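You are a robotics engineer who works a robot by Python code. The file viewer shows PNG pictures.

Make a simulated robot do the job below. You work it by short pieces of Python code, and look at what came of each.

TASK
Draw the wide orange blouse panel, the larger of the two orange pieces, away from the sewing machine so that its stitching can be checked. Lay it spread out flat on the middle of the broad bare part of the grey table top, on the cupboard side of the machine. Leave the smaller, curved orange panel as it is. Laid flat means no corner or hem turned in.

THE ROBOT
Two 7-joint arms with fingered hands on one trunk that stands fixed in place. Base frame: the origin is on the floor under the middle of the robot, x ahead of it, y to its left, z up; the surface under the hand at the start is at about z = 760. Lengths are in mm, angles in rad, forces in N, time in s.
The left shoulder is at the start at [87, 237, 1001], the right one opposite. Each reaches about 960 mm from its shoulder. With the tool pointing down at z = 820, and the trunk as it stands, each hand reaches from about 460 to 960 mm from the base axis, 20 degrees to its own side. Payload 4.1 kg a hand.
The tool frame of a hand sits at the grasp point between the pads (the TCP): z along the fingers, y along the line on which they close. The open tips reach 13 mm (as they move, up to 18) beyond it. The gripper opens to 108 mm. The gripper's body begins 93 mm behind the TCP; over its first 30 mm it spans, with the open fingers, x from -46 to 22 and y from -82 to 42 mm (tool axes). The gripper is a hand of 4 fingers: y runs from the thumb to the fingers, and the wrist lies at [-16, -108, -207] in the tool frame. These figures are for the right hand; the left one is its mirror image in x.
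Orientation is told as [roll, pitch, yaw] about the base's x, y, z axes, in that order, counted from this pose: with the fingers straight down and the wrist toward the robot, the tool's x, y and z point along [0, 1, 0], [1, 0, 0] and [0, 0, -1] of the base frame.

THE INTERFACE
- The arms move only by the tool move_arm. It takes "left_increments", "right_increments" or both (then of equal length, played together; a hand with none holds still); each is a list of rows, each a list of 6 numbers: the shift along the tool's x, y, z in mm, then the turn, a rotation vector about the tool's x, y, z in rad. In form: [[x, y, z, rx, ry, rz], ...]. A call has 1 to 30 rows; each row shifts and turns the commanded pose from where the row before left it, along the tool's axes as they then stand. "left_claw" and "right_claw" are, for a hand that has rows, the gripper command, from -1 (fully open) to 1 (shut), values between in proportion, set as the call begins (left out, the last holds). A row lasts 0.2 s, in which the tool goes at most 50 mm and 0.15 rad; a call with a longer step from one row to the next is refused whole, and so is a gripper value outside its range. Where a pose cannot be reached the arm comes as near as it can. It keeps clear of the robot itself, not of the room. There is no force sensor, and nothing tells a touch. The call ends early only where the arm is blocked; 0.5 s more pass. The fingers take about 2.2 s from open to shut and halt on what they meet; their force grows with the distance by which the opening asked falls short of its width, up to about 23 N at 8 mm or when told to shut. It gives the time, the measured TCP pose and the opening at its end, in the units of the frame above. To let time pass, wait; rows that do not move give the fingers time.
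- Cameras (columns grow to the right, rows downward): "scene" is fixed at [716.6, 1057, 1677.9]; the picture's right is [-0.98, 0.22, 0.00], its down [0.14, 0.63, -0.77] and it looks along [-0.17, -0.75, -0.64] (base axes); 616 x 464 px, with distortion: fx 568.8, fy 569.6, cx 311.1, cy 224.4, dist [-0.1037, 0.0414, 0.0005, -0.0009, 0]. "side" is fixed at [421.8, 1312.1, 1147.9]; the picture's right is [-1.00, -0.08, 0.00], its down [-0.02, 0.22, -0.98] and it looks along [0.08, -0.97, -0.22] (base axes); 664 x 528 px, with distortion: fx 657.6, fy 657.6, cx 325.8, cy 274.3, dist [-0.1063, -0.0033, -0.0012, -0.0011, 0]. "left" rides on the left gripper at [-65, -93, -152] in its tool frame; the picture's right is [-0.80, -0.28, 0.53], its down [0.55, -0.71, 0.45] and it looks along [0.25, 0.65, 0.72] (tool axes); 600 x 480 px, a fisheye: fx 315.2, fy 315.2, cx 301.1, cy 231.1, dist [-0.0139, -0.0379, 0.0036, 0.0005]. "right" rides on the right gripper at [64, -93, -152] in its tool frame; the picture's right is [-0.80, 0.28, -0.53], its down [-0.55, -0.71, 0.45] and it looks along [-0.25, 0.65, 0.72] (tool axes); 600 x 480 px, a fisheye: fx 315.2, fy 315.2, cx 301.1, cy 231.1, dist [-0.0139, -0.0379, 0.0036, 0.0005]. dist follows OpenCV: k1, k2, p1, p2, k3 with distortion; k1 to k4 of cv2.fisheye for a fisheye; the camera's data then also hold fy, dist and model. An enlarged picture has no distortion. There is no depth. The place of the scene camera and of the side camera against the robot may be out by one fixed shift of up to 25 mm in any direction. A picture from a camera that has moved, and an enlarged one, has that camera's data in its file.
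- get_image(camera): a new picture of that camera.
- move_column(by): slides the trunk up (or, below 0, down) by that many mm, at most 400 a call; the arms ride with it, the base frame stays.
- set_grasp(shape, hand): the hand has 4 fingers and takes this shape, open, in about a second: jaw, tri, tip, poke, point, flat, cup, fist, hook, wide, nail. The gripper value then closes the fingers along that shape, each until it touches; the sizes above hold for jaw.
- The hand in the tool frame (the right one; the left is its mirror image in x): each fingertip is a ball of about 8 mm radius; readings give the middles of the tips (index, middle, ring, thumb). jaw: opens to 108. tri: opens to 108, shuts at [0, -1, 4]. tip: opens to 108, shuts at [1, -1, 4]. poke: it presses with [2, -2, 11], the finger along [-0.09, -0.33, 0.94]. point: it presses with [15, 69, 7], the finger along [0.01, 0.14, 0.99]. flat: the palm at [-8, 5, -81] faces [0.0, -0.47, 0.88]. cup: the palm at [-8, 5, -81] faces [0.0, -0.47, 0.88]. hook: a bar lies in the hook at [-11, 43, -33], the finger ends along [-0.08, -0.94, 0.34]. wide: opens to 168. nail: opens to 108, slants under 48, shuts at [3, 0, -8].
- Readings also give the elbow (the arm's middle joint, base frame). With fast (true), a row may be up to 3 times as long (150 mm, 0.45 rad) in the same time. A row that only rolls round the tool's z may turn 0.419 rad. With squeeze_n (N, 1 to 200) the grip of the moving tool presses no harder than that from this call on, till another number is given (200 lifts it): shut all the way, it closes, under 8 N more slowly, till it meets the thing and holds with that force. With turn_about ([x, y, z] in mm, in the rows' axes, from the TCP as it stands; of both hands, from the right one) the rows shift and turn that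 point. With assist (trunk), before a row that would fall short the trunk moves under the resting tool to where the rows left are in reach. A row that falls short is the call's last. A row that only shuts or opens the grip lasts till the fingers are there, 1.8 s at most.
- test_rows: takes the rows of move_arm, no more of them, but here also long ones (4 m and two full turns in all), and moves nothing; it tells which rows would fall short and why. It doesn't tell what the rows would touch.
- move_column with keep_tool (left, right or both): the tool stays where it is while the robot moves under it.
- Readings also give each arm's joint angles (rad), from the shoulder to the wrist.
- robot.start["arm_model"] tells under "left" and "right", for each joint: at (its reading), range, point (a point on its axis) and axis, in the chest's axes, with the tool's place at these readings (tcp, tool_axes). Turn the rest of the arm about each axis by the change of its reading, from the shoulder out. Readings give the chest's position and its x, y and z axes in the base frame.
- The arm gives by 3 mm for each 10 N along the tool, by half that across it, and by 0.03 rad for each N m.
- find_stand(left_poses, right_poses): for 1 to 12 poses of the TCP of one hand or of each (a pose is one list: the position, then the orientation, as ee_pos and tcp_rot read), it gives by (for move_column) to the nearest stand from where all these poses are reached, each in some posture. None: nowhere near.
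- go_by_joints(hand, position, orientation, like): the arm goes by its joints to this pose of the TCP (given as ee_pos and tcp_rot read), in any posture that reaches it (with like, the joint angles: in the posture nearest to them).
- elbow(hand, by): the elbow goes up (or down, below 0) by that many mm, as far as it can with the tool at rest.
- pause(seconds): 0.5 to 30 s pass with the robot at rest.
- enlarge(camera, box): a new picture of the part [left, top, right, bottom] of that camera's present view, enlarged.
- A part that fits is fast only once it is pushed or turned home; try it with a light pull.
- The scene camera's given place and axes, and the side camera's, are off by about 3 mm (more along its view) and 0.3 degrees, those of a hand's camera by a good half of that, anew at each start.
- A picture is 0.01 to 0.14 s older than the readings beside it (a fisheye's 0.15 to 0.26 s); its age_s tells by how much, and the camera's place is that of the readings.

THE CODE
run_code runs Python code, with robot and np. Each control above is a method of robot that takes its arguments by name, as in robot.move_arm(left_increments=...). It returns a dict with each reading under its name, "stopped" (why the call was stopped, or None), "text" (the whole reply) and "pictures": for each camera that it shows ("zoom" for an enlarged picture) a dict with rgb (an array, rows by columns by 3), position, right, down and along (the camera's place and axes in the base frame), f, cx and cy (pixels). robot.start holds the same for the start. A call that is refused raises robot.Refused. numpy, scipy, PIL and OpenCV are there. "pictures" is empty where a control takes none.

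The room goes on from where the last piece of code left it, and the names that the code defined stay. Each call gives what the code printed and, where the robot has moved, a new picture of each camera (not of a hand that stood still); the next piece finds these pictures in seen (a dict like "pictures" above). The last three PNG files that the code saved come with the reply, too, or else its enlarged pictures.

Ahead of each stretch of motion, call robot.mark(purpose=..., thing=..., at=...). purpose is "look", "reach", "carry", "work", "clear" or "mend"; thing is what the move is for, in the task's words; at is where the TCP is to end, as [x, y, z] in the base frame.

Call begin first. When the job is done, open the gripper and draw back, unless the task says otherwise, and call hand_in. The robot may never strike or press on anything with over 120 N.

Request:
begin()

```text
The code runs in /workdir/runs/start0.
t: 0.0
left_ee_pos: [521.6, 442.3, 1079.2]
left_tcp_rot: [0.0, 0.002, 0.0]
left_finger_gap: 107.6
left_shape: jaw
left_fingertips: [[-9.3, 60.5, 3.7], [10.0, 61.5, 3.7], [27.5, 61.7, -0.3], [7.4, -60.7, 2.0]]
left_joint angles: [0.878, 1.642, -0.11, 2.059, 1.628, -1.644, 0.723]
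left_elbow: [175.0, 602.9, 1078.6]
right_ee_pos: [673.3, -182.0, 1020.3]
right_tcp_rot: [-0.003, 0.001, 0.0]
right_finger_gap: 107.7
right_shape: jaw
right_fingertips: [[8.9, 60.8, 4.5], [-10.2, 61.7, 4.1], [-28.3, 62.3, 0.1], [-7.5, -61.3, 2.1]]
right_joint angles: [1.339, 0.862, -0.616, 1.901, 1.086, -1.878, 1.051]
right_elbow: [424.0, -429.0, 1018.1]
trunk travel left (down, up): [-500.0, 440.0]
chest position: [3.6, 1.6, 993.0]
chest axes: [[1.0, -0.0002, -0.0038], [0.0002, 1.0, -0.001], [0.0038, 0.001, 1.0]]
at 0 s; pictures: scene, right, left, side
```

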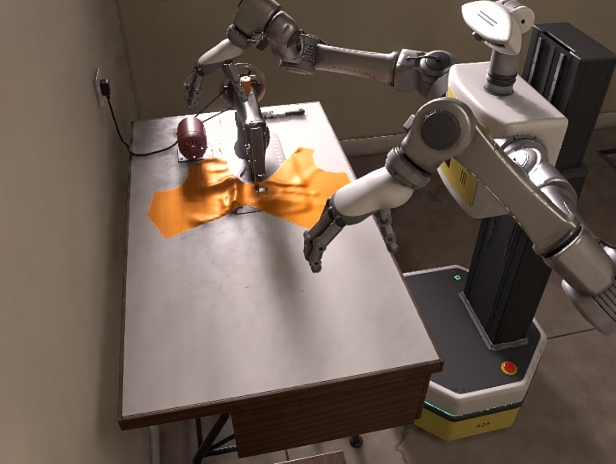

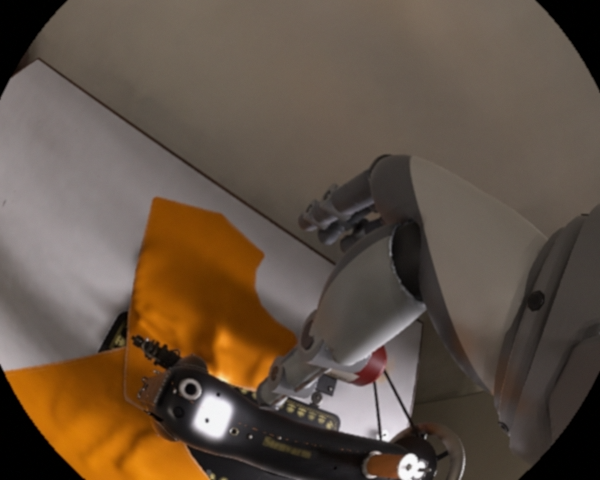

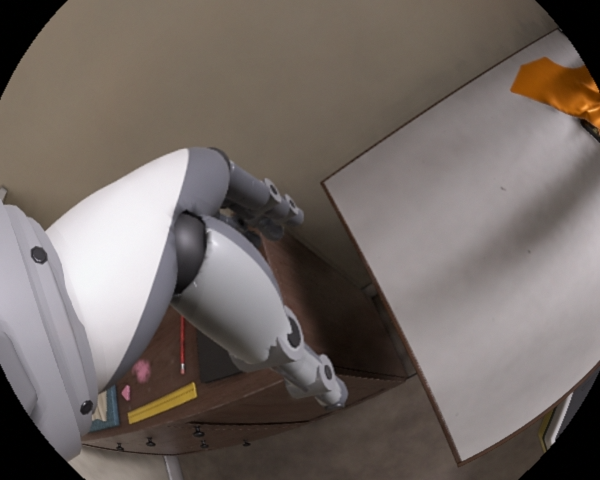

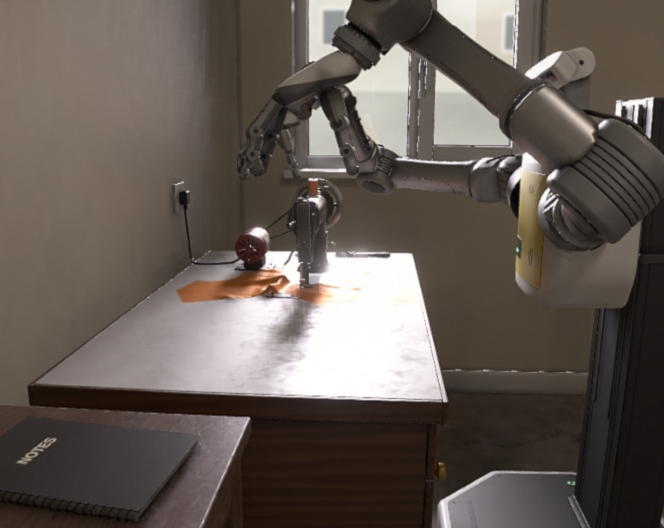

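```python
print(robot.start.keys())
for k,v in robot.start['pictures'].items():
    print(k,{a:(b if a!='rgb' else b.shape) for a,b in v.items()})
print(robot.start['arm_model'])
z1=robot.enlarge(camera='scene',box=[130,110,380,270])
z2=robot.enlarge(camera='side',box=[160,200,430,340])
z3=robot.enlarge(camera='right',box=[0,180,400,480])
print(z1['text'])
print({a:(b if a!='rgb' else b.shape) for a,b in z1['pictures']['zoom'].items()})
```

```text
dict_keys(['stopped', 'text', 't', 'left_ee_pos', 'left_tcp_rot', 'left_finger_gap', 'left_shape', 'left_fingertips', 'left_joint angles', 'left_elbow', 'right_ee_pos', 'right_tcp_rot', 'right_finger_gap', 'right_shape', 'right_fingertips', 'right_joint angles', 'right_elbow', 'trunk travel left (down, up)', 'chest position', 'chest axes', 'pictures', 'arm_model'])
scene {'position': array([ 716.6, 1057. , 1677.9]), 'right': array([-0.9758,  0.2188,  0.    ]), 'down': array([ 0.1402,  0.6252, -0.7678]), 'along': array([-0.168 , -0.7492, -0.6407]), 'f': 568.8, 'cx': 311.1, 'cy': 224.4, 'fy': 569.6, 'dist': array([-0.1037,  0.0414,  0.0005, -0.0009,  0.    ]), 'model': 'radial', 'age_s': 0.115, 'rgb': (464, 616, 3)}
right {'position': array([ 580.2, -117. , 1169.7]), 'right': array([ 0.2833, -0.7983,  0.5315]), 'down': array([-0.7064, -0.5485, -0.4473]), 'along': array([ 0.6486, -0.2487, -0.7193]), 'f': 315.2, 'cx': 301.1, 'cy': 231.1, 'fy': 315.2, 'dist': array([-0.0139, -0.0379,  0.0036,  0.0005]), 'model': 'fisheye', 'age_s': 0.213, 'rgb': (480, 600, 3)}
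left {'position': array([ 427.9,  377.8, 1229.8]), 'right': array([-0.2838, -0.7986, -0.5307]), 'down': array([-0.7047,  0.5491, -0.4494]), 'along': array([ 0.6503,  0.2465, -0.7186]), 'f': 315.2, 'cx': 301.1, 'cy': 231.1, 'fy': 315.2, 'dist': array([-0.0139, -0.0379,  0.0036,  0.0005]), 'model': 'fisheye', 'age_s': 0.185, 'rgb': (480, 600, 3)}
side {'position': array([ 421.8, 1312.1, 1147.9]), 'right': array([-0.9969, -0.0791,  0.    ]), 'down': array([-0.0175,  0.221 , -0.9751]), 'along': array([ 0.0772, -0.9721, -0.2217]), 'f': 657.6, 'cx': 325.8, 'cy': 274.3, 'fy': 657.6, 'dist': array([-0.1063, -0.0033, -0.0012, -0.0011,  0.    ]), 'model': 'radial', 'age_s': 0.11, 'rgb': (528, 664, 3)}
{'left': {'at': [0.87825, 1.64323, -0.10943, 2.05931, 1.62752, -1.6448, 0.72187], 'range': [[-1.15192, 2.96706], [-0.40143, 2.56563], [-2.56563, 2.56563], [0.03491, 2.51327], [-2.86234, 2.86234], [-2.00713, 2.00713], [-3.00197, 3.00197]], 'point': [[66.3, 164.6, 0.7], [83.0, 235.9, 8.4], [102.9, 347.7, 25.8], [171.8, 601.2, 87.4], [245.2, 555.2, 155.5], [402.8, 455.9, 296.8], [436.2, 456.0, 253.1]], 'axis': [[0.0011, -0.955, -0.2965], [0.6358, -0.2282, 0.7374], [-0.1731, -0.9731, -0.1519], [0.6783, -0.006, -0.7348], [-0.5494, 0.6599, -0.5125], [-0.5257, -0.7497, -0.4019], [-0.6071, -0.0004, 0.7946]], 'slides': [False, False, False, False, False, False, False], 'tcp': [512.4, 439.9, 90.5], 'tool_axes': [[0.0007, 1.0, 0.001], [1.0, -0.0007, 0.0066], [0.0066, 0.001, -1.0]]}, 'right': {'at': [1.33954, 0.86254, -0.61523, 1.90119, 1.0849, -1.87885, 1.05139], 'range': [[-1.15192, 2.96706], [-0.40143, 2.56563], [-2.56563, 2.56563], [0.03491, 2.51327], [-2.86234, 2.86234], [-2.00713, 2.00713], [-3.00197, 3.00197]], 'point': [[66.3, -166.7, 0.4], [87.4, -235.3, 16.4], [182.0, -300.4, 13.5], [418.0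, -430.9, 24.1], [467.7, -353.5, 84.8], [555.7, -200.2, 237.8], [589.0, -200.1, 194.1]], 'axis': [[-0.0011, -0.9556, 0.2945], [-0.2258, -0.2867, -0.931], [0.8235, -0.5668, -0.0252], [-0.2947, -0.4652, 0.8347], [0.1914, 0.827, 0.5286], [0.6903, -0.4963, 0.5266], [0.6069, 0.0009, -0.7948]], 'slides': [False, False, False, False, False, False, False], 'tcp': [665.2, -183.8, 31.6], 'tool_axes': [[-0.0007, 1.0, 0.0006], [1.0, 0.0007, 0.0064], [0.0064, 0.0006, -1.0]]}}
2.44 times; it has an f, cx and cy of its own
{'position': array([ 716.6, 1057. , 1677.9]), 'right': array([-0.9758,  0.2188,  0.    ]), 'down': array([ 0.1402,  0.6252, -0.7678]), 'along': array([-0.168 , -0.7492, -0.6407]), 'f': 1385.8, 'cx': 447.0, 'cy': 316.0, 'age_s': 0.115, 'rgb': (462, 616, 3)}
at 0 s; pictures: 002_zoom.png, 003_zoom.png, 004_zoom.png
```

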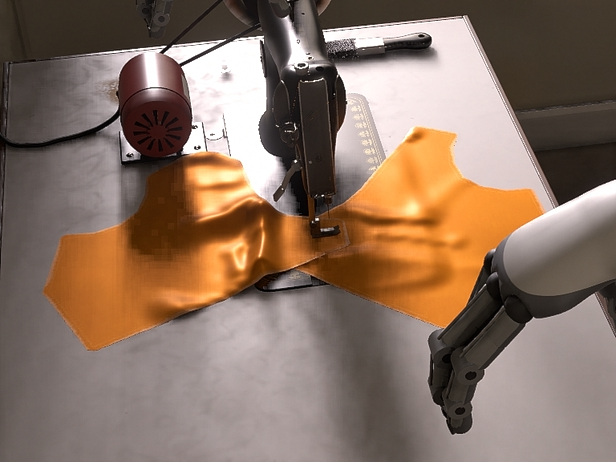

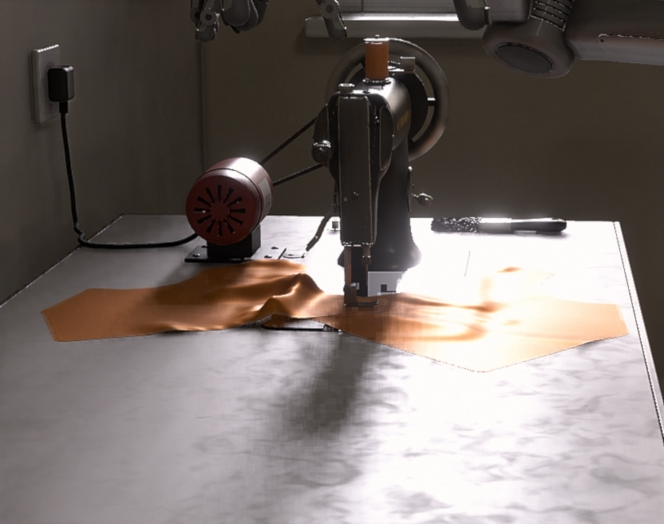

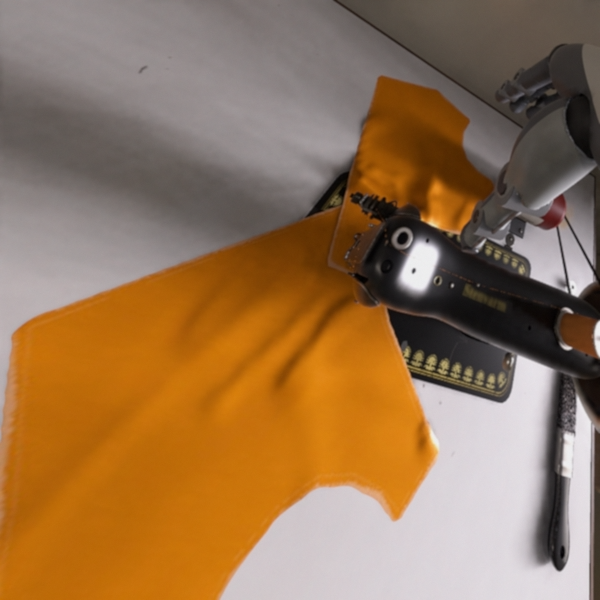

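```python
import cv2
from PIL import Image
def proj(cam,P):
    P=np.asarray(P,float); sh=P.shape[:-1]; P=P.reshape(-1,3)
    d=P-np.array(cam['position'])
    X=d@np.array(cam['right']);Y=d@np.array(cam['down']);Z=d@np.array(cam['along'])
    fx=cam['f'];fy=cam.get('fy',fx);m=cam.get('model')
    if m=='fisheye':
        k=cam['dist'];r=np.hypot(X,Y)+1e-9;th=np.arctan2(r,Z)
        td=th*(1+k[0]*th**2+k[1]*th**4+k[2]*th**6+k[3]*th**8)
        x=X/r*td;y=Y/r*td
        x[th>1.45]=1e4
    else:
        x=X/Z;y=Y/Z
        if m=='radial':
            k1,k2,p1,p2,k3=cam['dist'];r2=x*x+y*y;s=1+k1*r2+k2*r2**2+k3*r2**3
            x,y=x*s+2*p1*x*y+p2*(r2+2*x*x),y*s+p1*(r2+2*y*y)+2*p2*x*y
            x[r2>1.2]=1e4
        x[Z<=0]=1e4
    return np.stack([fx*x+cam['cx'],fy*y+cam['cy']],-1).reshape(*sh,2)
def ray(cam,u,v):
    fx=cam['f'];fy=cam.get('fy',fx);m=cam.get('model')
    K=np.array([[fx,0,cam['cx']],[0,fy,cam['cy']],[0,0,1.]])
    p=np.array([[[u,v]]],float)
    if m=='fisheye':
        x=(u-cam['cx'])/fx;y=(v-cam['cy'])/fy;td=np.hypot(x,y)+1e-12;k=cam['dist'];th=td
        for _ in range(30): th=td/(1+k[0]*th**2+k[1]*th**4+k[2]*th**6+k[3]*th**8)
        c=np.array([x/td*np.sin(th),y/td*np.sin(th),np.cos(th)])
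    elif m=='radial':
        x,y=cv2.undistortPoints(p,K,np.array(cam['dist']))[0,0]; c=np.array([x,y,1])
    else: c=np.array([(u-cam['cx'])/fx,(v-cam['cy'])/fy,1])
    d=c[0]*np.array(cam['right'])+c[1]*np.array(cam['down'])+c[2]*np.array(cam['along'])
    return np.array(cam['position'],float),d/np.linalg.norm(d)
def onz(cam,u,v,z=760):
    o,d=ray(cam,u,v);return o+d*(z-o[2])/d[2]
def tri(rs):
    A=np.zeros((3,3));b=np.zeros(3)
    for o,d in rs:
        M=np.eye(3)-np.outer(d,d);A+=M;b+=M@o
    p=np.linalg.solve(A,b)
    return p,[np.linalg.norm(np.cross(p-o,d)) for o,d in rs]
def ortho(cam,z=760,xr=(250,1000),yr=(-500,550),s=1.0,grid=50):
    # up = +x, left=+y
    xs=np.arange(xr[1],xr[0],-1/s);ys=np.arange(yr[1],yr[0],-1/s)
    Y,X=np.meshgrid(ys,xs)
    uv=proj(cam,np.stack([X,Y,np.full_like(X,z)],-1)).astype(np.float32)
    im=cv2.remap(np.ascontiguousarray(cam['rgb']),uv[...,0],uv[...,1],cv2.INTER_CUBIC)
    if grid:
        ov=im.copy()
        for x in range(int(np.ceil(xr[0]/grid)*grid),xr[1],grid):
            r=int((xr[1]-x)*s);cv2.line(ov,(0,r),(im.shape[1],r),(0,255,255),1)
        for y in range(int(np.ceil(yr[0]/grid)*grid),yr[1],grid):
            c=int((yr[1]-y)*s);cv2.line(ov,(c,0),(c,im.shape[0]),(0,255,255),1)
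        im=cv2.addWeighted(im,.8,ov,.2,0)
        for x in range(int(np.ceil(xr[0]/grid)*grid),xr[1],grid):
            r=int((xr[1]-x)*s);cv2.putText(im,str(x),(0,r),0,.35,(0,255,0),1)
        for y in range(int(np.ceil(yr[0]/grid)*grid),yr[1],grid):
            c=int((yr[1]-y)*s);cv2.putText(im,str(y),(c-10,10),0,.35,(0,255,0),1)
    return im
def save(im,n): Image.fromarray(im).save(n)
S0=robot.start['pictures']
save(ortho(S0['scene'],yr=(-600,550),xr=(200,950)),'o_scene.png')
save(ortho(S0['right'],yr=(-600,550),xr=(200,950)),'o_right.png')
save(ortho(S0['left'],yr=(-600,550),xr=(200,950)),'o_left.png')
```

```text
at 0 s; pictures: o_scene.png, o_right.png, o_left.png
```

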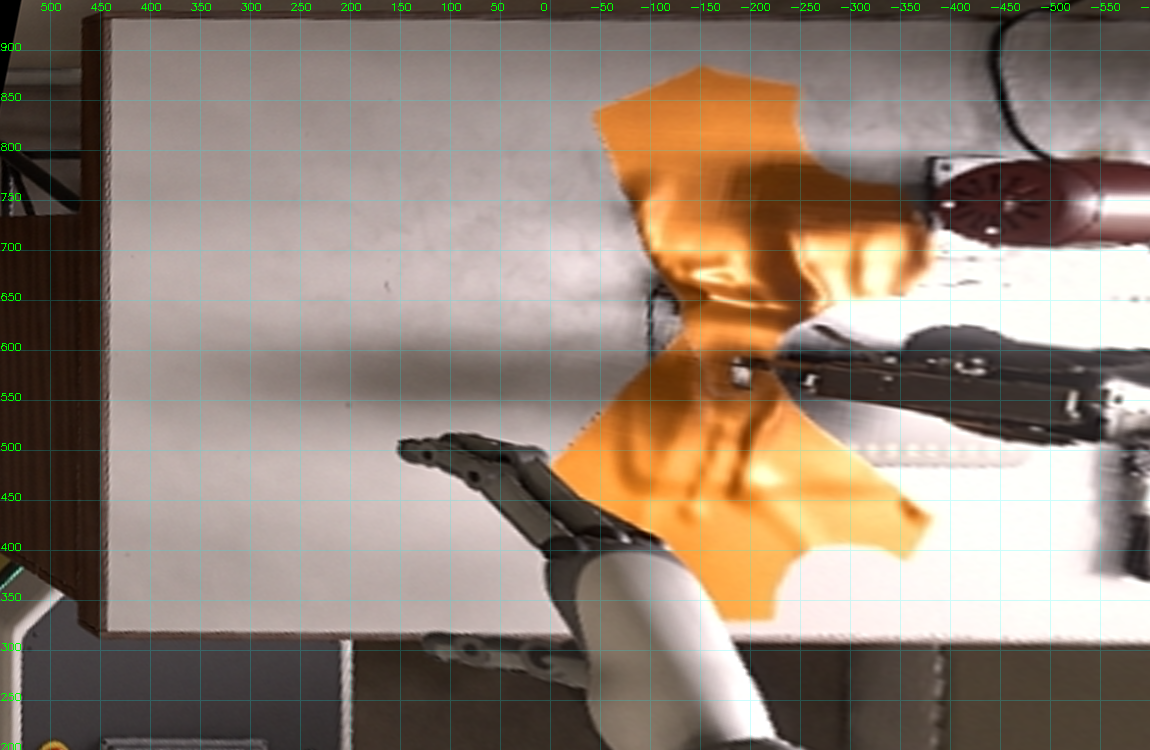

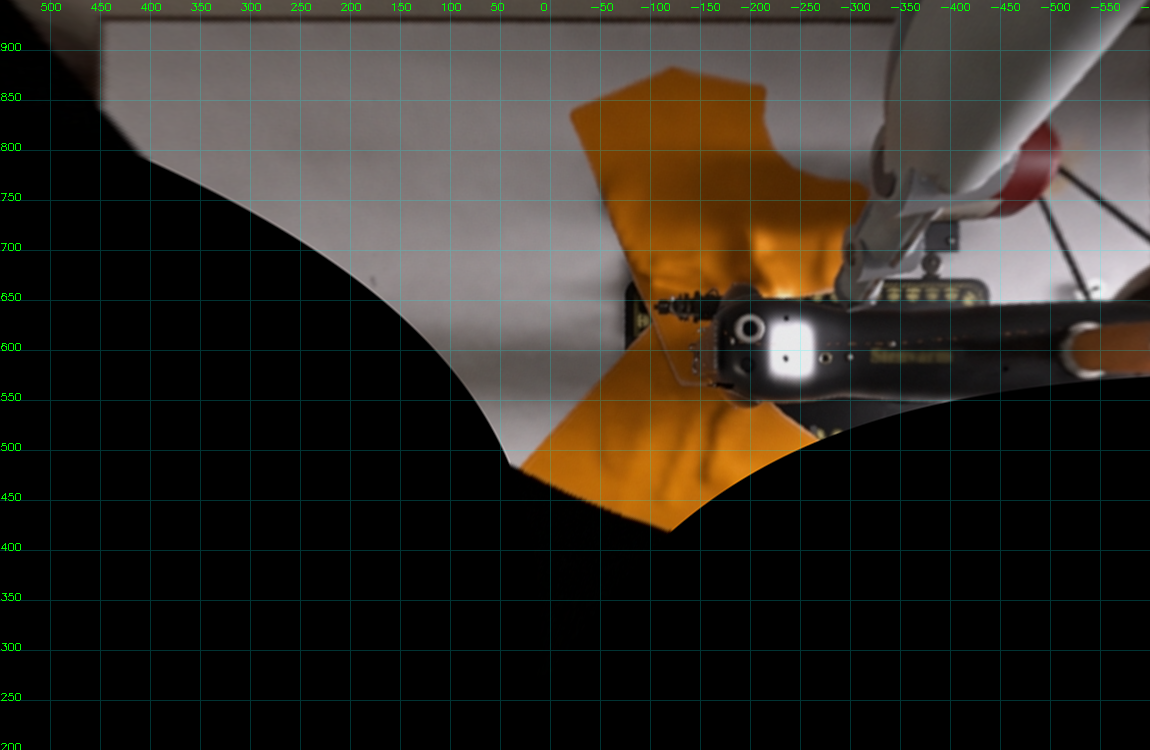

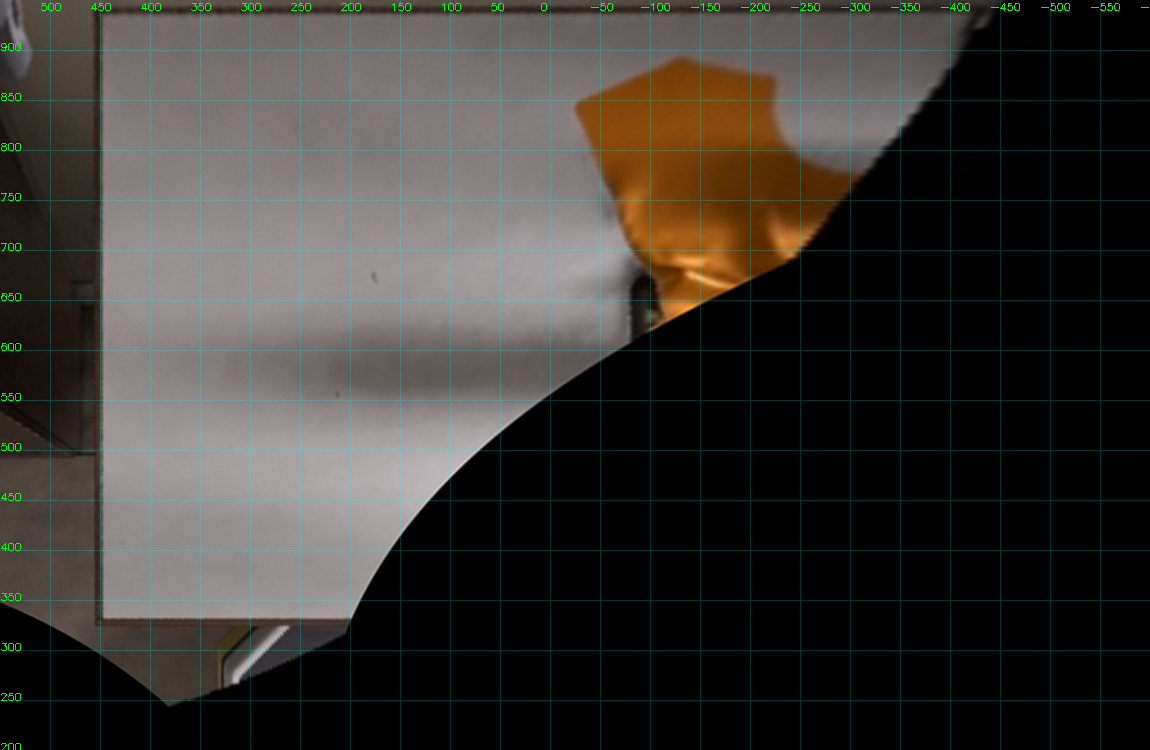

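```python
za=robot.enlarge(camera='side',box=[265,245,345,315])
zb=robot.enlarge(camera='scene',box=[215,150,310,225])
zc=robot.enlarge(camera='right',box=[80,310,240,460])
```

```text
at 0 s; pictures: 005_zoom.png, 006_zoom.png, 007_zoom.png
```

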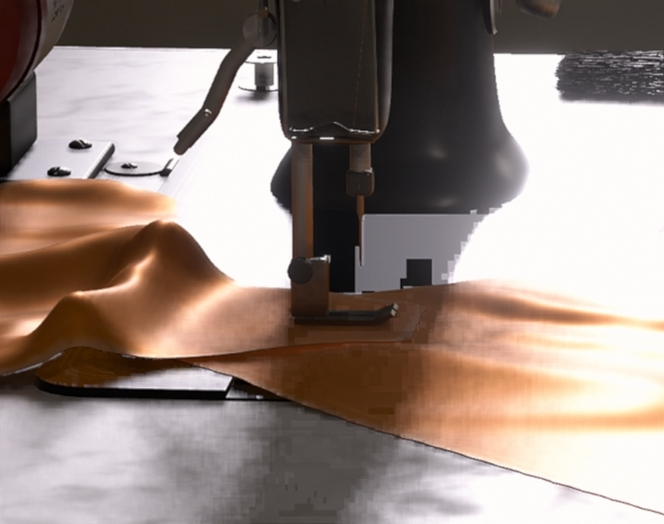

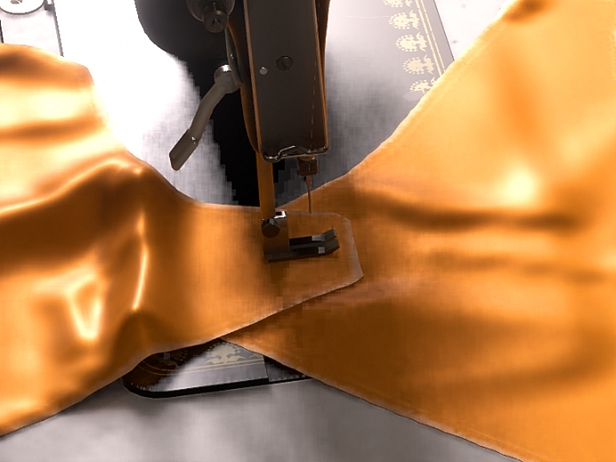

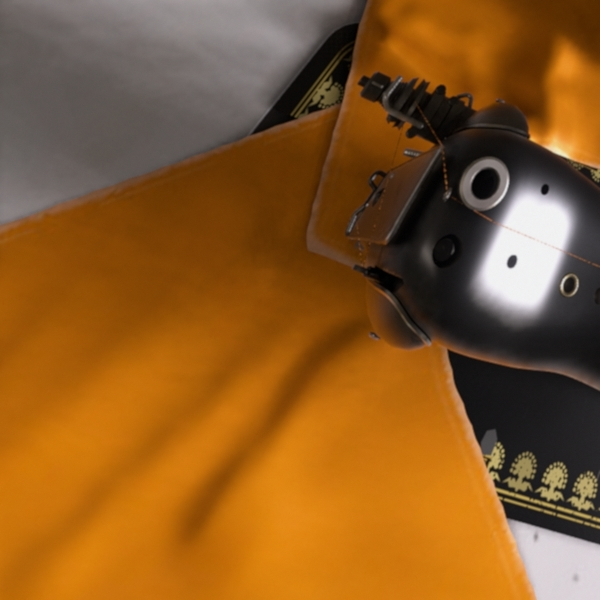

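```python
for z in (z3,zc,za,zb):
    print(z['text'],{a:(b if a!='rgb' else b.shape) for a,b in z['pictures']['zoom'].items()})
save(ortho(z3['pictures']['zoom'],xr=(280,950),yr=(-450,100),s=1.5),'o1.png')
save(ortho(z1['pictures']['zoom'],xr=(280,950),yr=(-450,100),s=1.5),'o2.png')
save(ortho(z2['pictures']['zoom'],xr=(280,950),yr=(-450,100),s=1.5),'o3.png')
```

```text
0.74 times; it has an f, cx and cy of its own {'position': array([ 580.2, -117. , 1169.7]), 'right': array([ 0.2833, -0.7983,  0.5315]), 'down': array([-0.7064, -0.5485, -0.4473]), 'along': array([ 0.6486, -0.2487, -0.7193]), 'f': 231.8, 'cx': 496.9, 'cy': 102.8, 'age_s': 0.213, 'rgb': (600, 600, 3)}
1.76 times; it has an f, cx and cy of its own {'position': array([ 580.2, -117. , 1169.7]), 'right': array([ 0.2833, -0.7983,  0.5315]), 'down': array([-0.7064, -0.5485, -0.4473]), 'along': array([ 0.6486, -0.2487, -0.7193]), 'f': 555.2, 'cx': 711.4, 'cy': -140.7, 'age_s': 0.213, 'rgb': (600, 600, 3)}
7.47 times; it has an f, cx and cy of its own {'position': array([ 421.8, 1312.1, 1147.9]), 'right': array([-0.9969, -0.0791,  0.    ]), 'down': array([-0.0175,  0.221 , -0.9751]), 'along': array([ 0.0772, -0.9721, -0.2217]), 'f': 4910.8, 'cx': 487.2, 'cy': 218.8, 'age_s': 0.11, 'rgb': (524, 664, 3)}
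6.14 times; it has an f, cx and cy of its own {'position': array([ 716.6, 1057. , 1677.9]), 'right': array([-0.9758,  0.2188,  0.    ]), 'down': array([ 0.1402,  0.6252, -0.7678]), 'along': array([-0.168 , -0.7492, -0.6407]), 'f': 3492.8, 'cx': 607.8, 'cy': 458.1, 'age_s': 0.115, 'rgb': (462, 616, 3)}
at 0 s; pictures: o1.png, o2.png, o3.png
```

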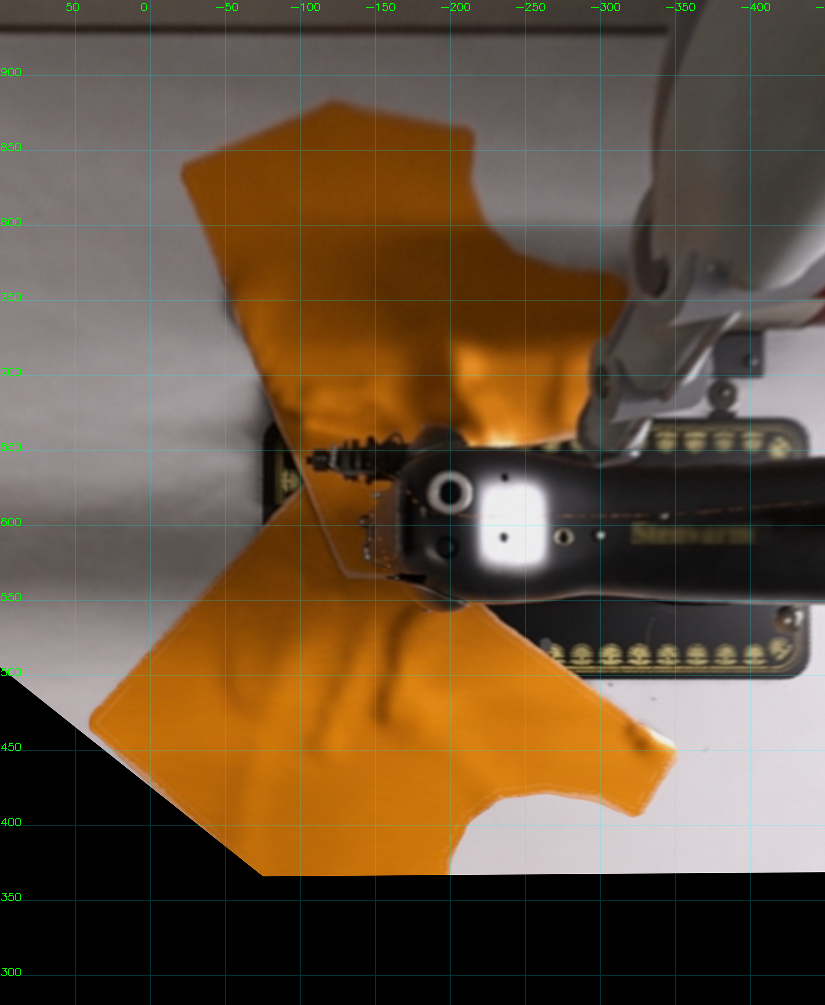

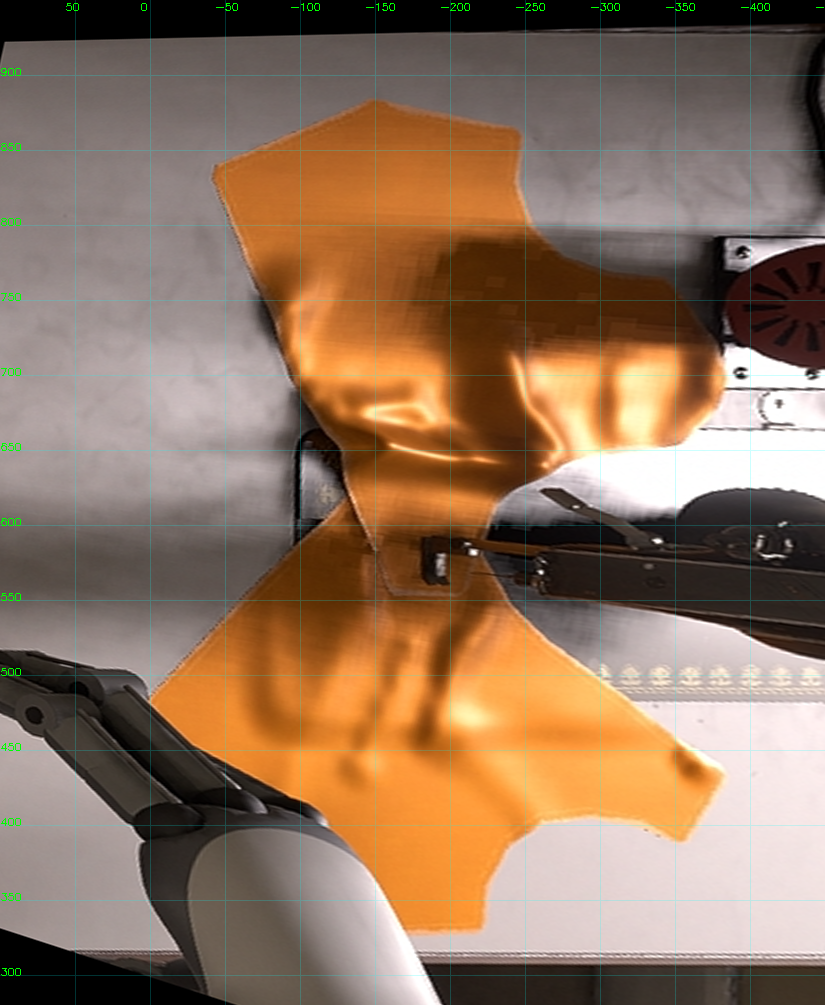

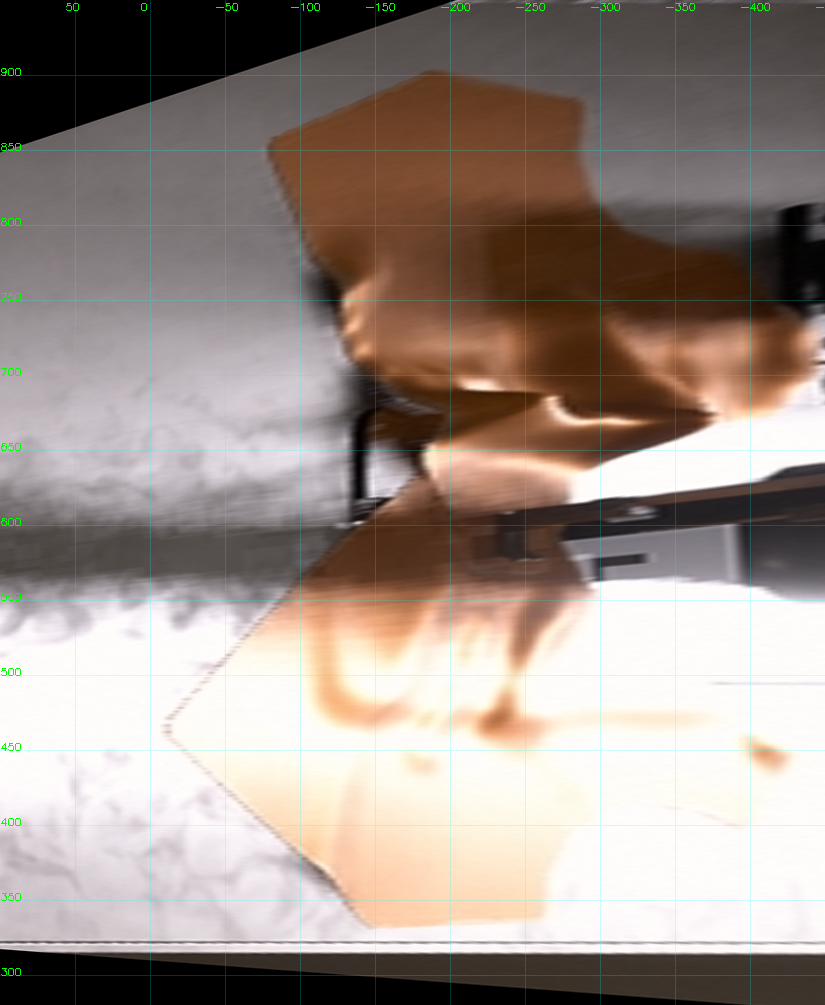

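```python
def zoom(cam,box): 
    return robot.enlarge(camera=cam,box=box)['pictures']['zoom']
Zs_far=zoom('scene',[140,145,280,250])
Zs_near=zoom('scene',[235,135,375,240])
Zr_near=zoom('right',[0,300,300,480])
```

```text
at 0 s; pictures: 008_zoom.png, 009_zoom.png, 010_zoom.png
```

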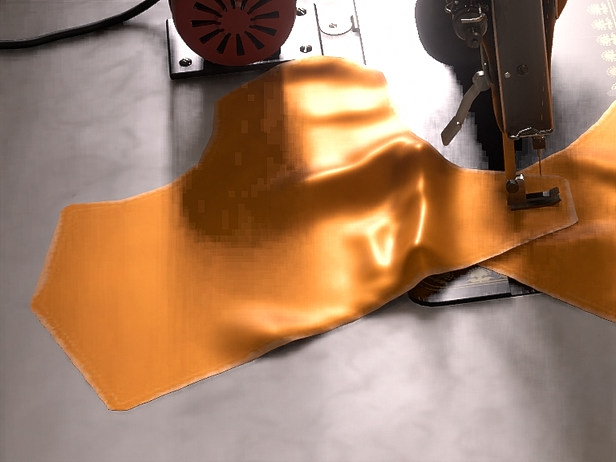

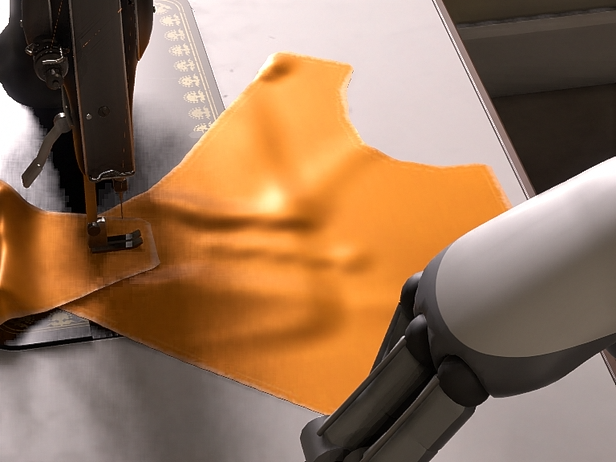

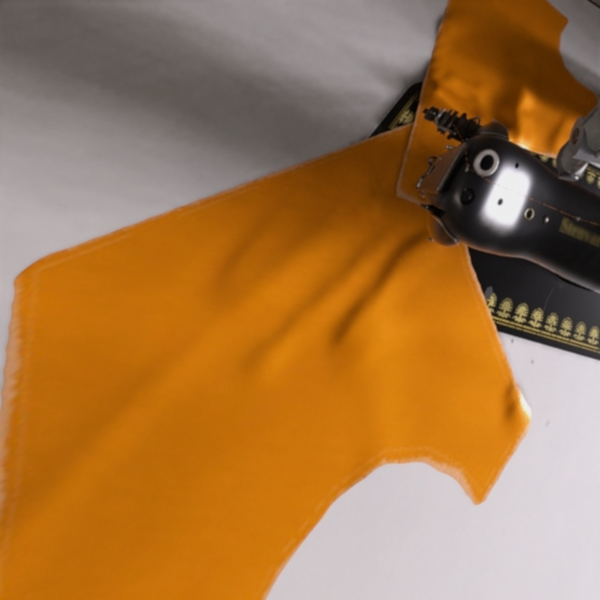

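```python
Zr_far=zoom('right',[110,180,320,400])
Zl_far=zoom('left',[490,30,600,150])
Zd_far=zoom('side',[170,230,310,340])
```

```text
at 0 s; pictures: 011_zoom.png, 012_zoom.png, 013_zoom.png
```

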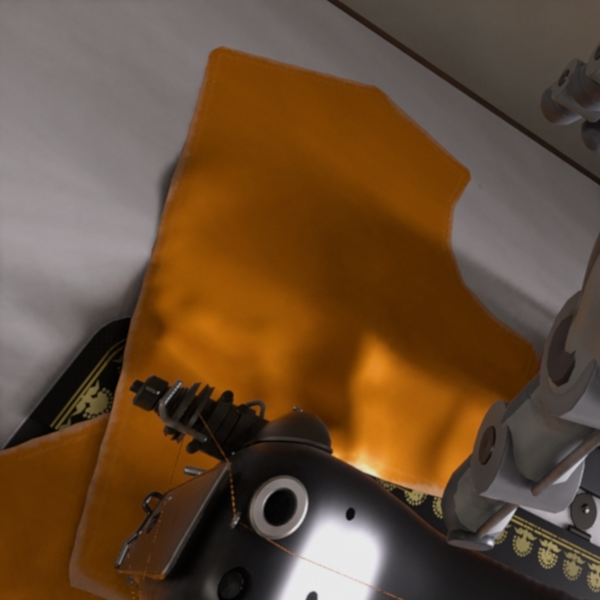

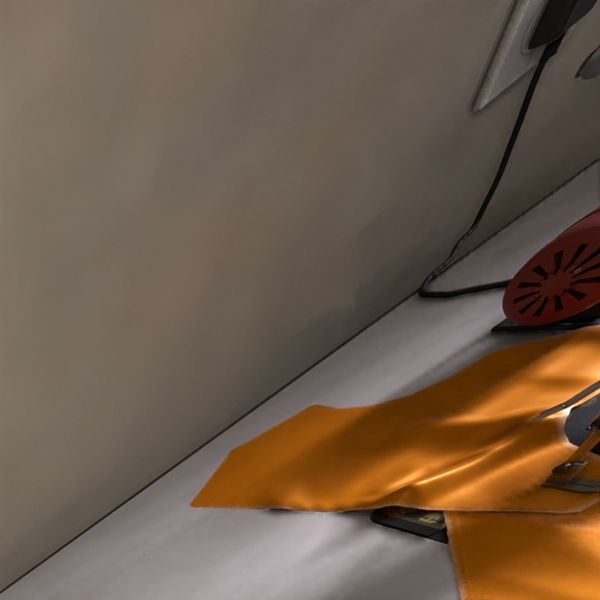

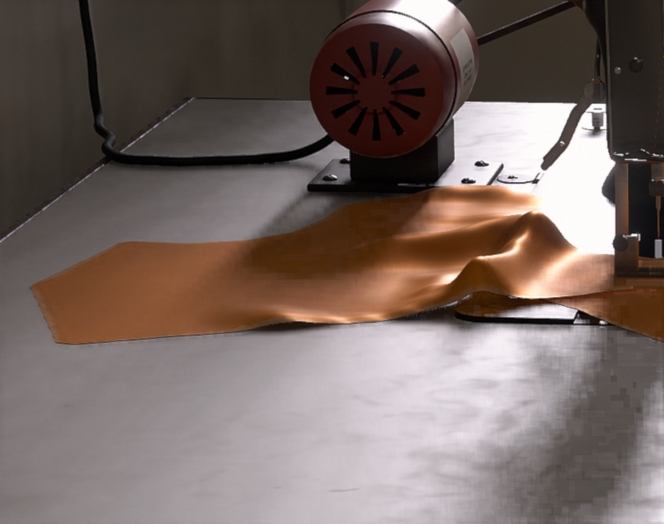

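```python
from scipy.spatial.transform import Rotation as Rot
R0=np.array([[0,1,0],[1,0,0],[0,0,-1.]]).T
def Rm(rpy): return Rot.from_euler('xyz',rpy).as_matrix()@R0
st=robot.start
def tips(st,h): return np.array(st[h+'_ee_pos'])+np.array(st[h+'_fingertips'])@Rm(st[h+'_tcp_rot']).T
print(tips(st,'left'),tips(st,'right'))
def draw(cam,P,name,r=8):
    im=np.ascontiguousarray(cam['rgb']).copy()
    for p in P:
        u,v=proj(cam,p[None])[0]; d=(p-cam['position'])@cam['along']
        cv2.circle(im,(int(round(u)),int(round(v))),int(r*cam['f']/d),(0,255,0),1)
    save(im,name)
Hs=zoom('scene',[285,190,415,290]); Hd=zoom('side',[225,100,385,215]); Hs2=zoom('scene',[170,40,280,125])
T=np.vstack([tips(st,'left'),tips(st,'right')])
draw(Hs,T,'h1.png');draw(Hd,T,'h2.png');draw(Hs2,T,'h3.png')
```

```text
[[ 582.092479    433.         1075.37900748]
 [ 583.092477    452.3        1075.37700748]
 [ 583.3004766   469.8        1079.37659948]
 [ 460.8961214   449.7        1077.32140392]] [[ 734.09544292 -173.11354003 1015.71252256]
 [ 734.99589977 -192.21225408 1016.16892045]
 [ 735.59995375 -210.30017265 1020.22260034]
 [ 611.99795316 -189.50626624 1018.28381044]]
at 0 s; pictures: h1.png, h2.png, h3.png
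```

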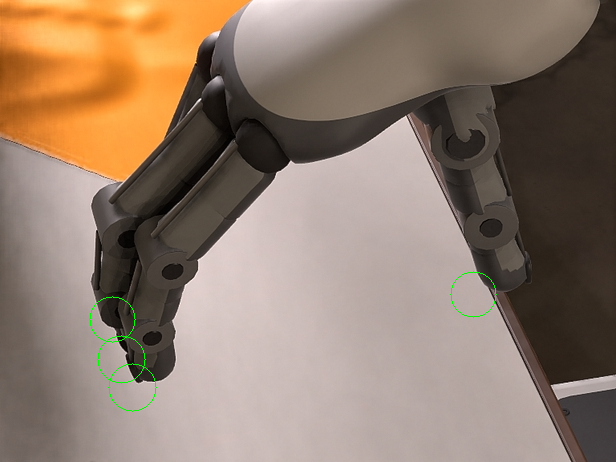

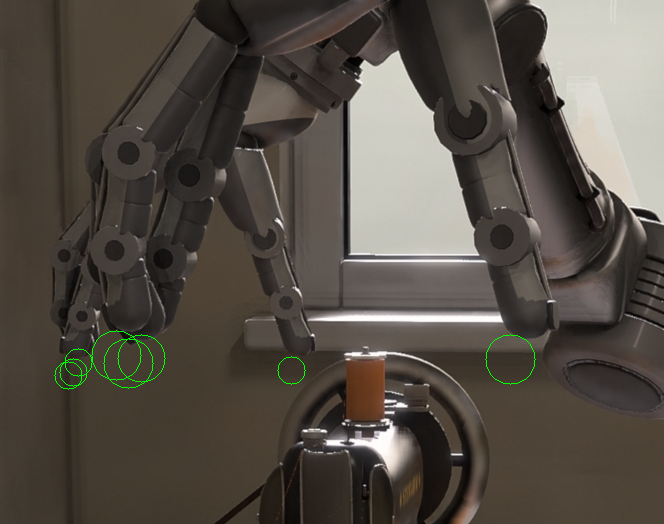

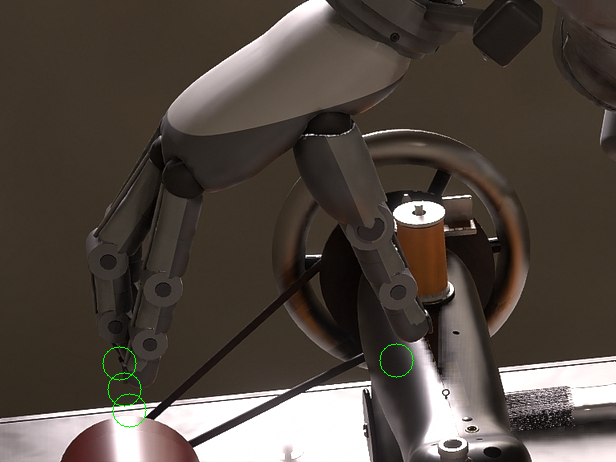

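```python
Cs=zoom('scene',[100,260,460,440]); Cl=zoom('left',[300,150,560,480]); Cd=zoom('side',[10,300,470,440])
```

```text
at 0 s; pictures: 017_zoom.png, 018_zoom.png, 019_zoom.png
```

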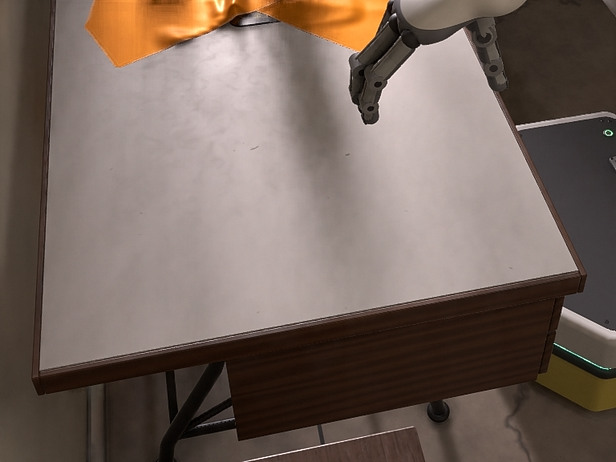

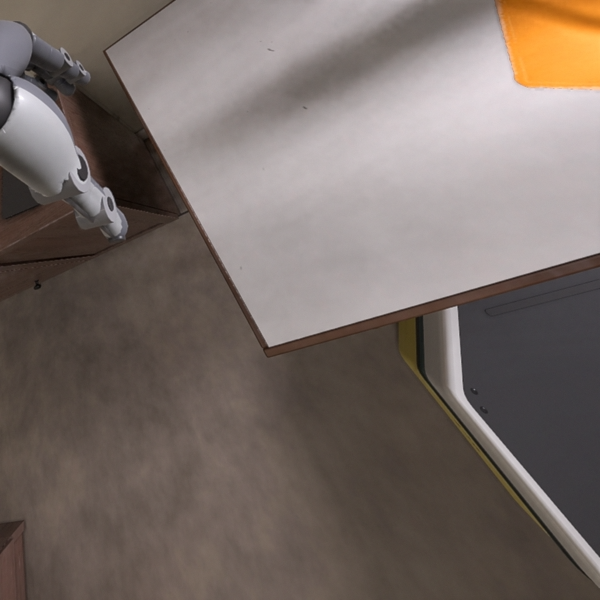

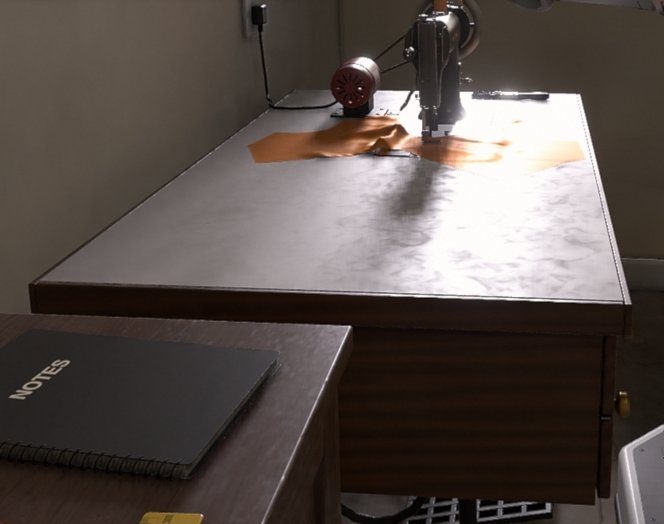

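```python
from scipy.optimize import least_squares
Z3=z3['pictures']['zoom'];Z2=z2['pictures']['zoom'];Z1=z1['pictures']['zoom']
Zl_near=zoom('left',[440,170,600,330])
obs={
 'P1':[('scene',Zs_far,115,410),('right',Zr_far,215,47),('left',Zl_far,191,505),('side',Zd_far,58,344)],
 'P2':[('scene',Zs_far,32,305),('right',Zr_far,377,86),('left',Zl_far,232,450),('side',Zd_far,30,287)],
 'P3':[('scene',Zs_far,63,206),('right',Zr_far,471,175),('left',Zl_far,315,404),('side',Zd_far,123,241)],
 'D':[('scene',Zs_near,352,66),('right',Zr_near,480,505)],
 'm1':[('scene',Cs,254.5,147.5),('left',Cl,271,49.5),('right',Z3,143,69)],
 'm2':[('scene',Cs,347.5,154.5),('left',Cl,305,107.5)],
 'm3':[('scene',Cs,511,268),('left',Cl,240.5,267.5)],
 'c1':[('scene',Cs,40,370),('left',Cl,108,51),('side',Cd,38,281)],
 'c2':[('scene',Cs,578,270),('left',Cl,268,347),('side',Cd,623,300)],
 'A':[('left',Cl,517,85),('right',Zr_near,17,274),('side',Z2,484,372)],
}
TL=tips(st,'left');TR=tips(st,'right')
known=[('scene',Hs,508,268,TL[3]),('scene',Hs,153,358,TL[2]),('side',Hd,523,312,TL[3]),('side',Hd,130,307,TL[2]),('side',Hd,298,340,TR[3]),('side',Hd,82,332,TR[0]),('scene',Hs2,414,322,TR[3]),('scene',Hs2,143,368,TR[0])]
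names=list(obs);cams=['scene','side','left','right']
def adj(c,name,x):
    i=cams.index(name);dp=x[3+6*i:6+6*i]+(x[:3] if i<2 else 0);R=Rot.from_rotvec(x[6+6*i:9+6*i]).as_matrix()
    c=dict(c);c['position']=np.array(c['position'])+dp
    for k in('right','down','along'): c[k]=R@np.array(c[k])
    return c
def res(x):
    r=list(x[:3]/15)
    for i in range(4):
        s=1 if i<2 else .6
        r+=list(x[3+6*i:6+6*i]/(2.5*s))+list(x[6+6*i:9+6*i]/(0.004*s))
    zt=x[27]
    for j,n in enumerate(names):
        P=np.array([x[28+2*j],x[29+2*j],zt+(1 if n[0] in 'PDA' else 0)])
        for cn,c,u,v in obs[n]:
            r+=list((proj(adj(c,cn,x),P[None])[0]-[u,v])/1.5)
    for cn,c,u,v,P in known:
        r+=list((proj(adj(c,cn,x),P[None])[0]-[u,v])/5)
    return np.array(r)
x0=np.r_[np.zeros(27),760,np.concatenate([onz(*obs[n][0][1:])[:2] for n in names])]
sol=least_squares(res,x0,x_scale='jac');X=sol.x
np.set_printoptions(precision=2,suppress=True,linewidth=150)
print('shift',X[:3],'zt',X[27],'sd',np.sqrt(np.diag(np.linalg.inv(sol.jac.T@sol.jac)))[27],'cost',sol.cost)
for i in range(4):print(cams[i],X[3+6*i:6+6*i],np.degrees(X[6+6*i:9+6*i]))
for j,n in enumerate(names):print(n,X[28+2*j:30+2*j])
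print(sol.fun[27:])
```

```text
shift [  4.23  -9.19 -15.95] zt 758.9818977999256 sd 1.3452946923540572 cost 21.590794340404877
scene [ 0.37 -0.94 -1.22] [0.26 0.12 0.26]
side [-0.25  0.69  0.78] [0.1  0.04 0.09]
left [-0.24  0.27 -0.54] [0.1  0.09 0.08]
right [ 1.01 -0.24  1.92] [-0.04 -0.09 -0.15]
P1 [841.85 -21.31]
P2 [ 886.86 -123.76]
P3 [ 867.45 -219.34]
D [ 405.52 -326.68]
m1 [671.33 176.86]
m2 [554.14 214.21]
m3 [406.35 428.97]
c1 [931.09 446.79]
c2 [331.64 447.68]
A [467.37  42.6 ]
[-0.15  0.2   0.44 -0.21 -0.61  0.38  0.55 -0.04 -0.4   0.85  0.12  0.88  0.05  0.49  0.07 -0.54  1.09 -0.61  1.06 -1.04 -0.78  0.64  0.03  0.19
 -0.51 -0.07 -0.23  0.25 -0.49  0.15 -0.28 -0.13 -0.19  0.69  0.07 -0.13 -0.1  -0.02  0.12 -0.02 -0.01 -0.12 -0.01 -0.35 -1.16 -0.47  0.18  0.4
  0.22 -0.19  0.24 -1.03  0.76  1.    1.67  0.65 -0.49 -0.87 -1.55  0.   -0.77 -0.4   0.7   0.05  0.72 -0.95 -0.58 -0.91  0.36 -0.37 -1.35  2.33
 -0.19 -0.25 -0.03  0.51]
at 0 s; pictures: 020_zoom.png
```

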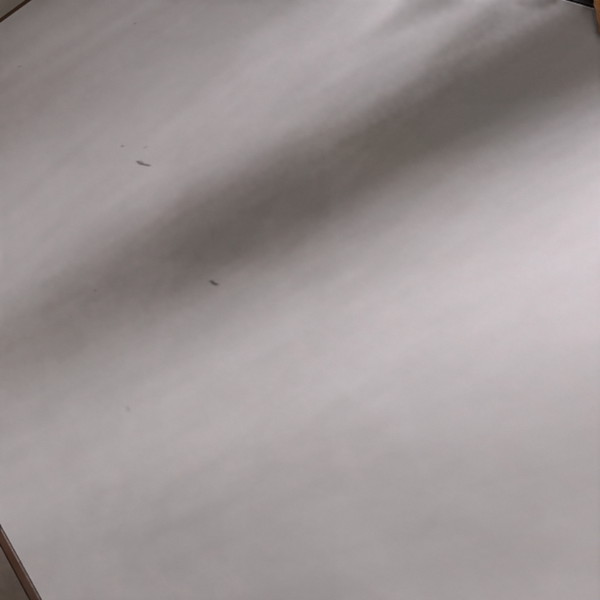

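```python
def cal(c,n):
    if n in('scene','side'): return adj(c,n,X)
    return c
kw=dict(xr=(280,950),yr=(-450,100),s=1.5,z=761)
a=ortho(adj(Z1,'scene',X),**kw);b=ortho(adj(Z2,'side',X),**kw)
save(a,'o1.png');save(b,'o2.png')
Zl2=zoom('left',[420,0,600,420])
save(np.hstack([ortho(adj(Zl2,'left',X),**kw)]),'o3.png')
# 3D points
def T3(*o): 
    p,e=tri([ray(adj(c,n,X),u,v) for n,c,u,v in o]);return p,np.round(e,1)
ZA=za['pictures']['zoom'];ZB=zb['pictures']['zoom'];ZC=zc['pictures']['zoom']
print('foot heel near',T3(('side',ZA,293,324),('scene',ZB,269,261)))
print('foot toe',T3(('side',ZA,397,308),('scene',ZB,340,246)))
print('needle tip',T3(('side',ZA,361,265),('scene',ZB,310,213)))
print('far tip',T3(('side',ZA,412,340),('scene',ZB,362,279),('right',ZC,307,247)))
print('bump',T3(('side',ZA,162,222),('scene',ZB,125,163)))
print('bump2',T3(('side',ZA,78,293),('scene',ZB,88,318)))
print('bed slot',T3(('side',ZA,226,399),('scene',ZB,267,385)))
print('cross',T3(('side',ZA,182,359),('scene',ZB,222,338),('right',ZC,338,108)))
print('C',T3(('scene',Zs_near,275,53),('right',Zr_near,531,415)))
```

```text
foot heel near (array([ 603.46, -153.  ,  763.33]), array([0.2, 0.2]))
foot toe (array([ 572.01, -150.07,  769.29]), array([0.9, 0.9]))
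needle tip (array([ 583.44, -160.54,  780.45]), array([0.1, 0.1]))
far tip (array([ 566.18, -131.98,  763.93]), array([1.4, 0.5, 1. ]))
bump (array([ 655.01, -217.14,  779.07]), array([1.7, 1.7]))
bump2 (array([ 674.32, -120.49,  775.65]), array([10., 10.]))
bed slot (array([614.81, -74.63, 759.68]), array([0.9, 0.9]))
cross (array([ 629.41, -103.89,  763.86]), array([1.7, 0.6, 2.3]))
C (array([ 452.82, -351.71,  760.59]), array([0.7, 0.7]))
at 0 s; pictures: o1.png, o2.png, o3.png
```

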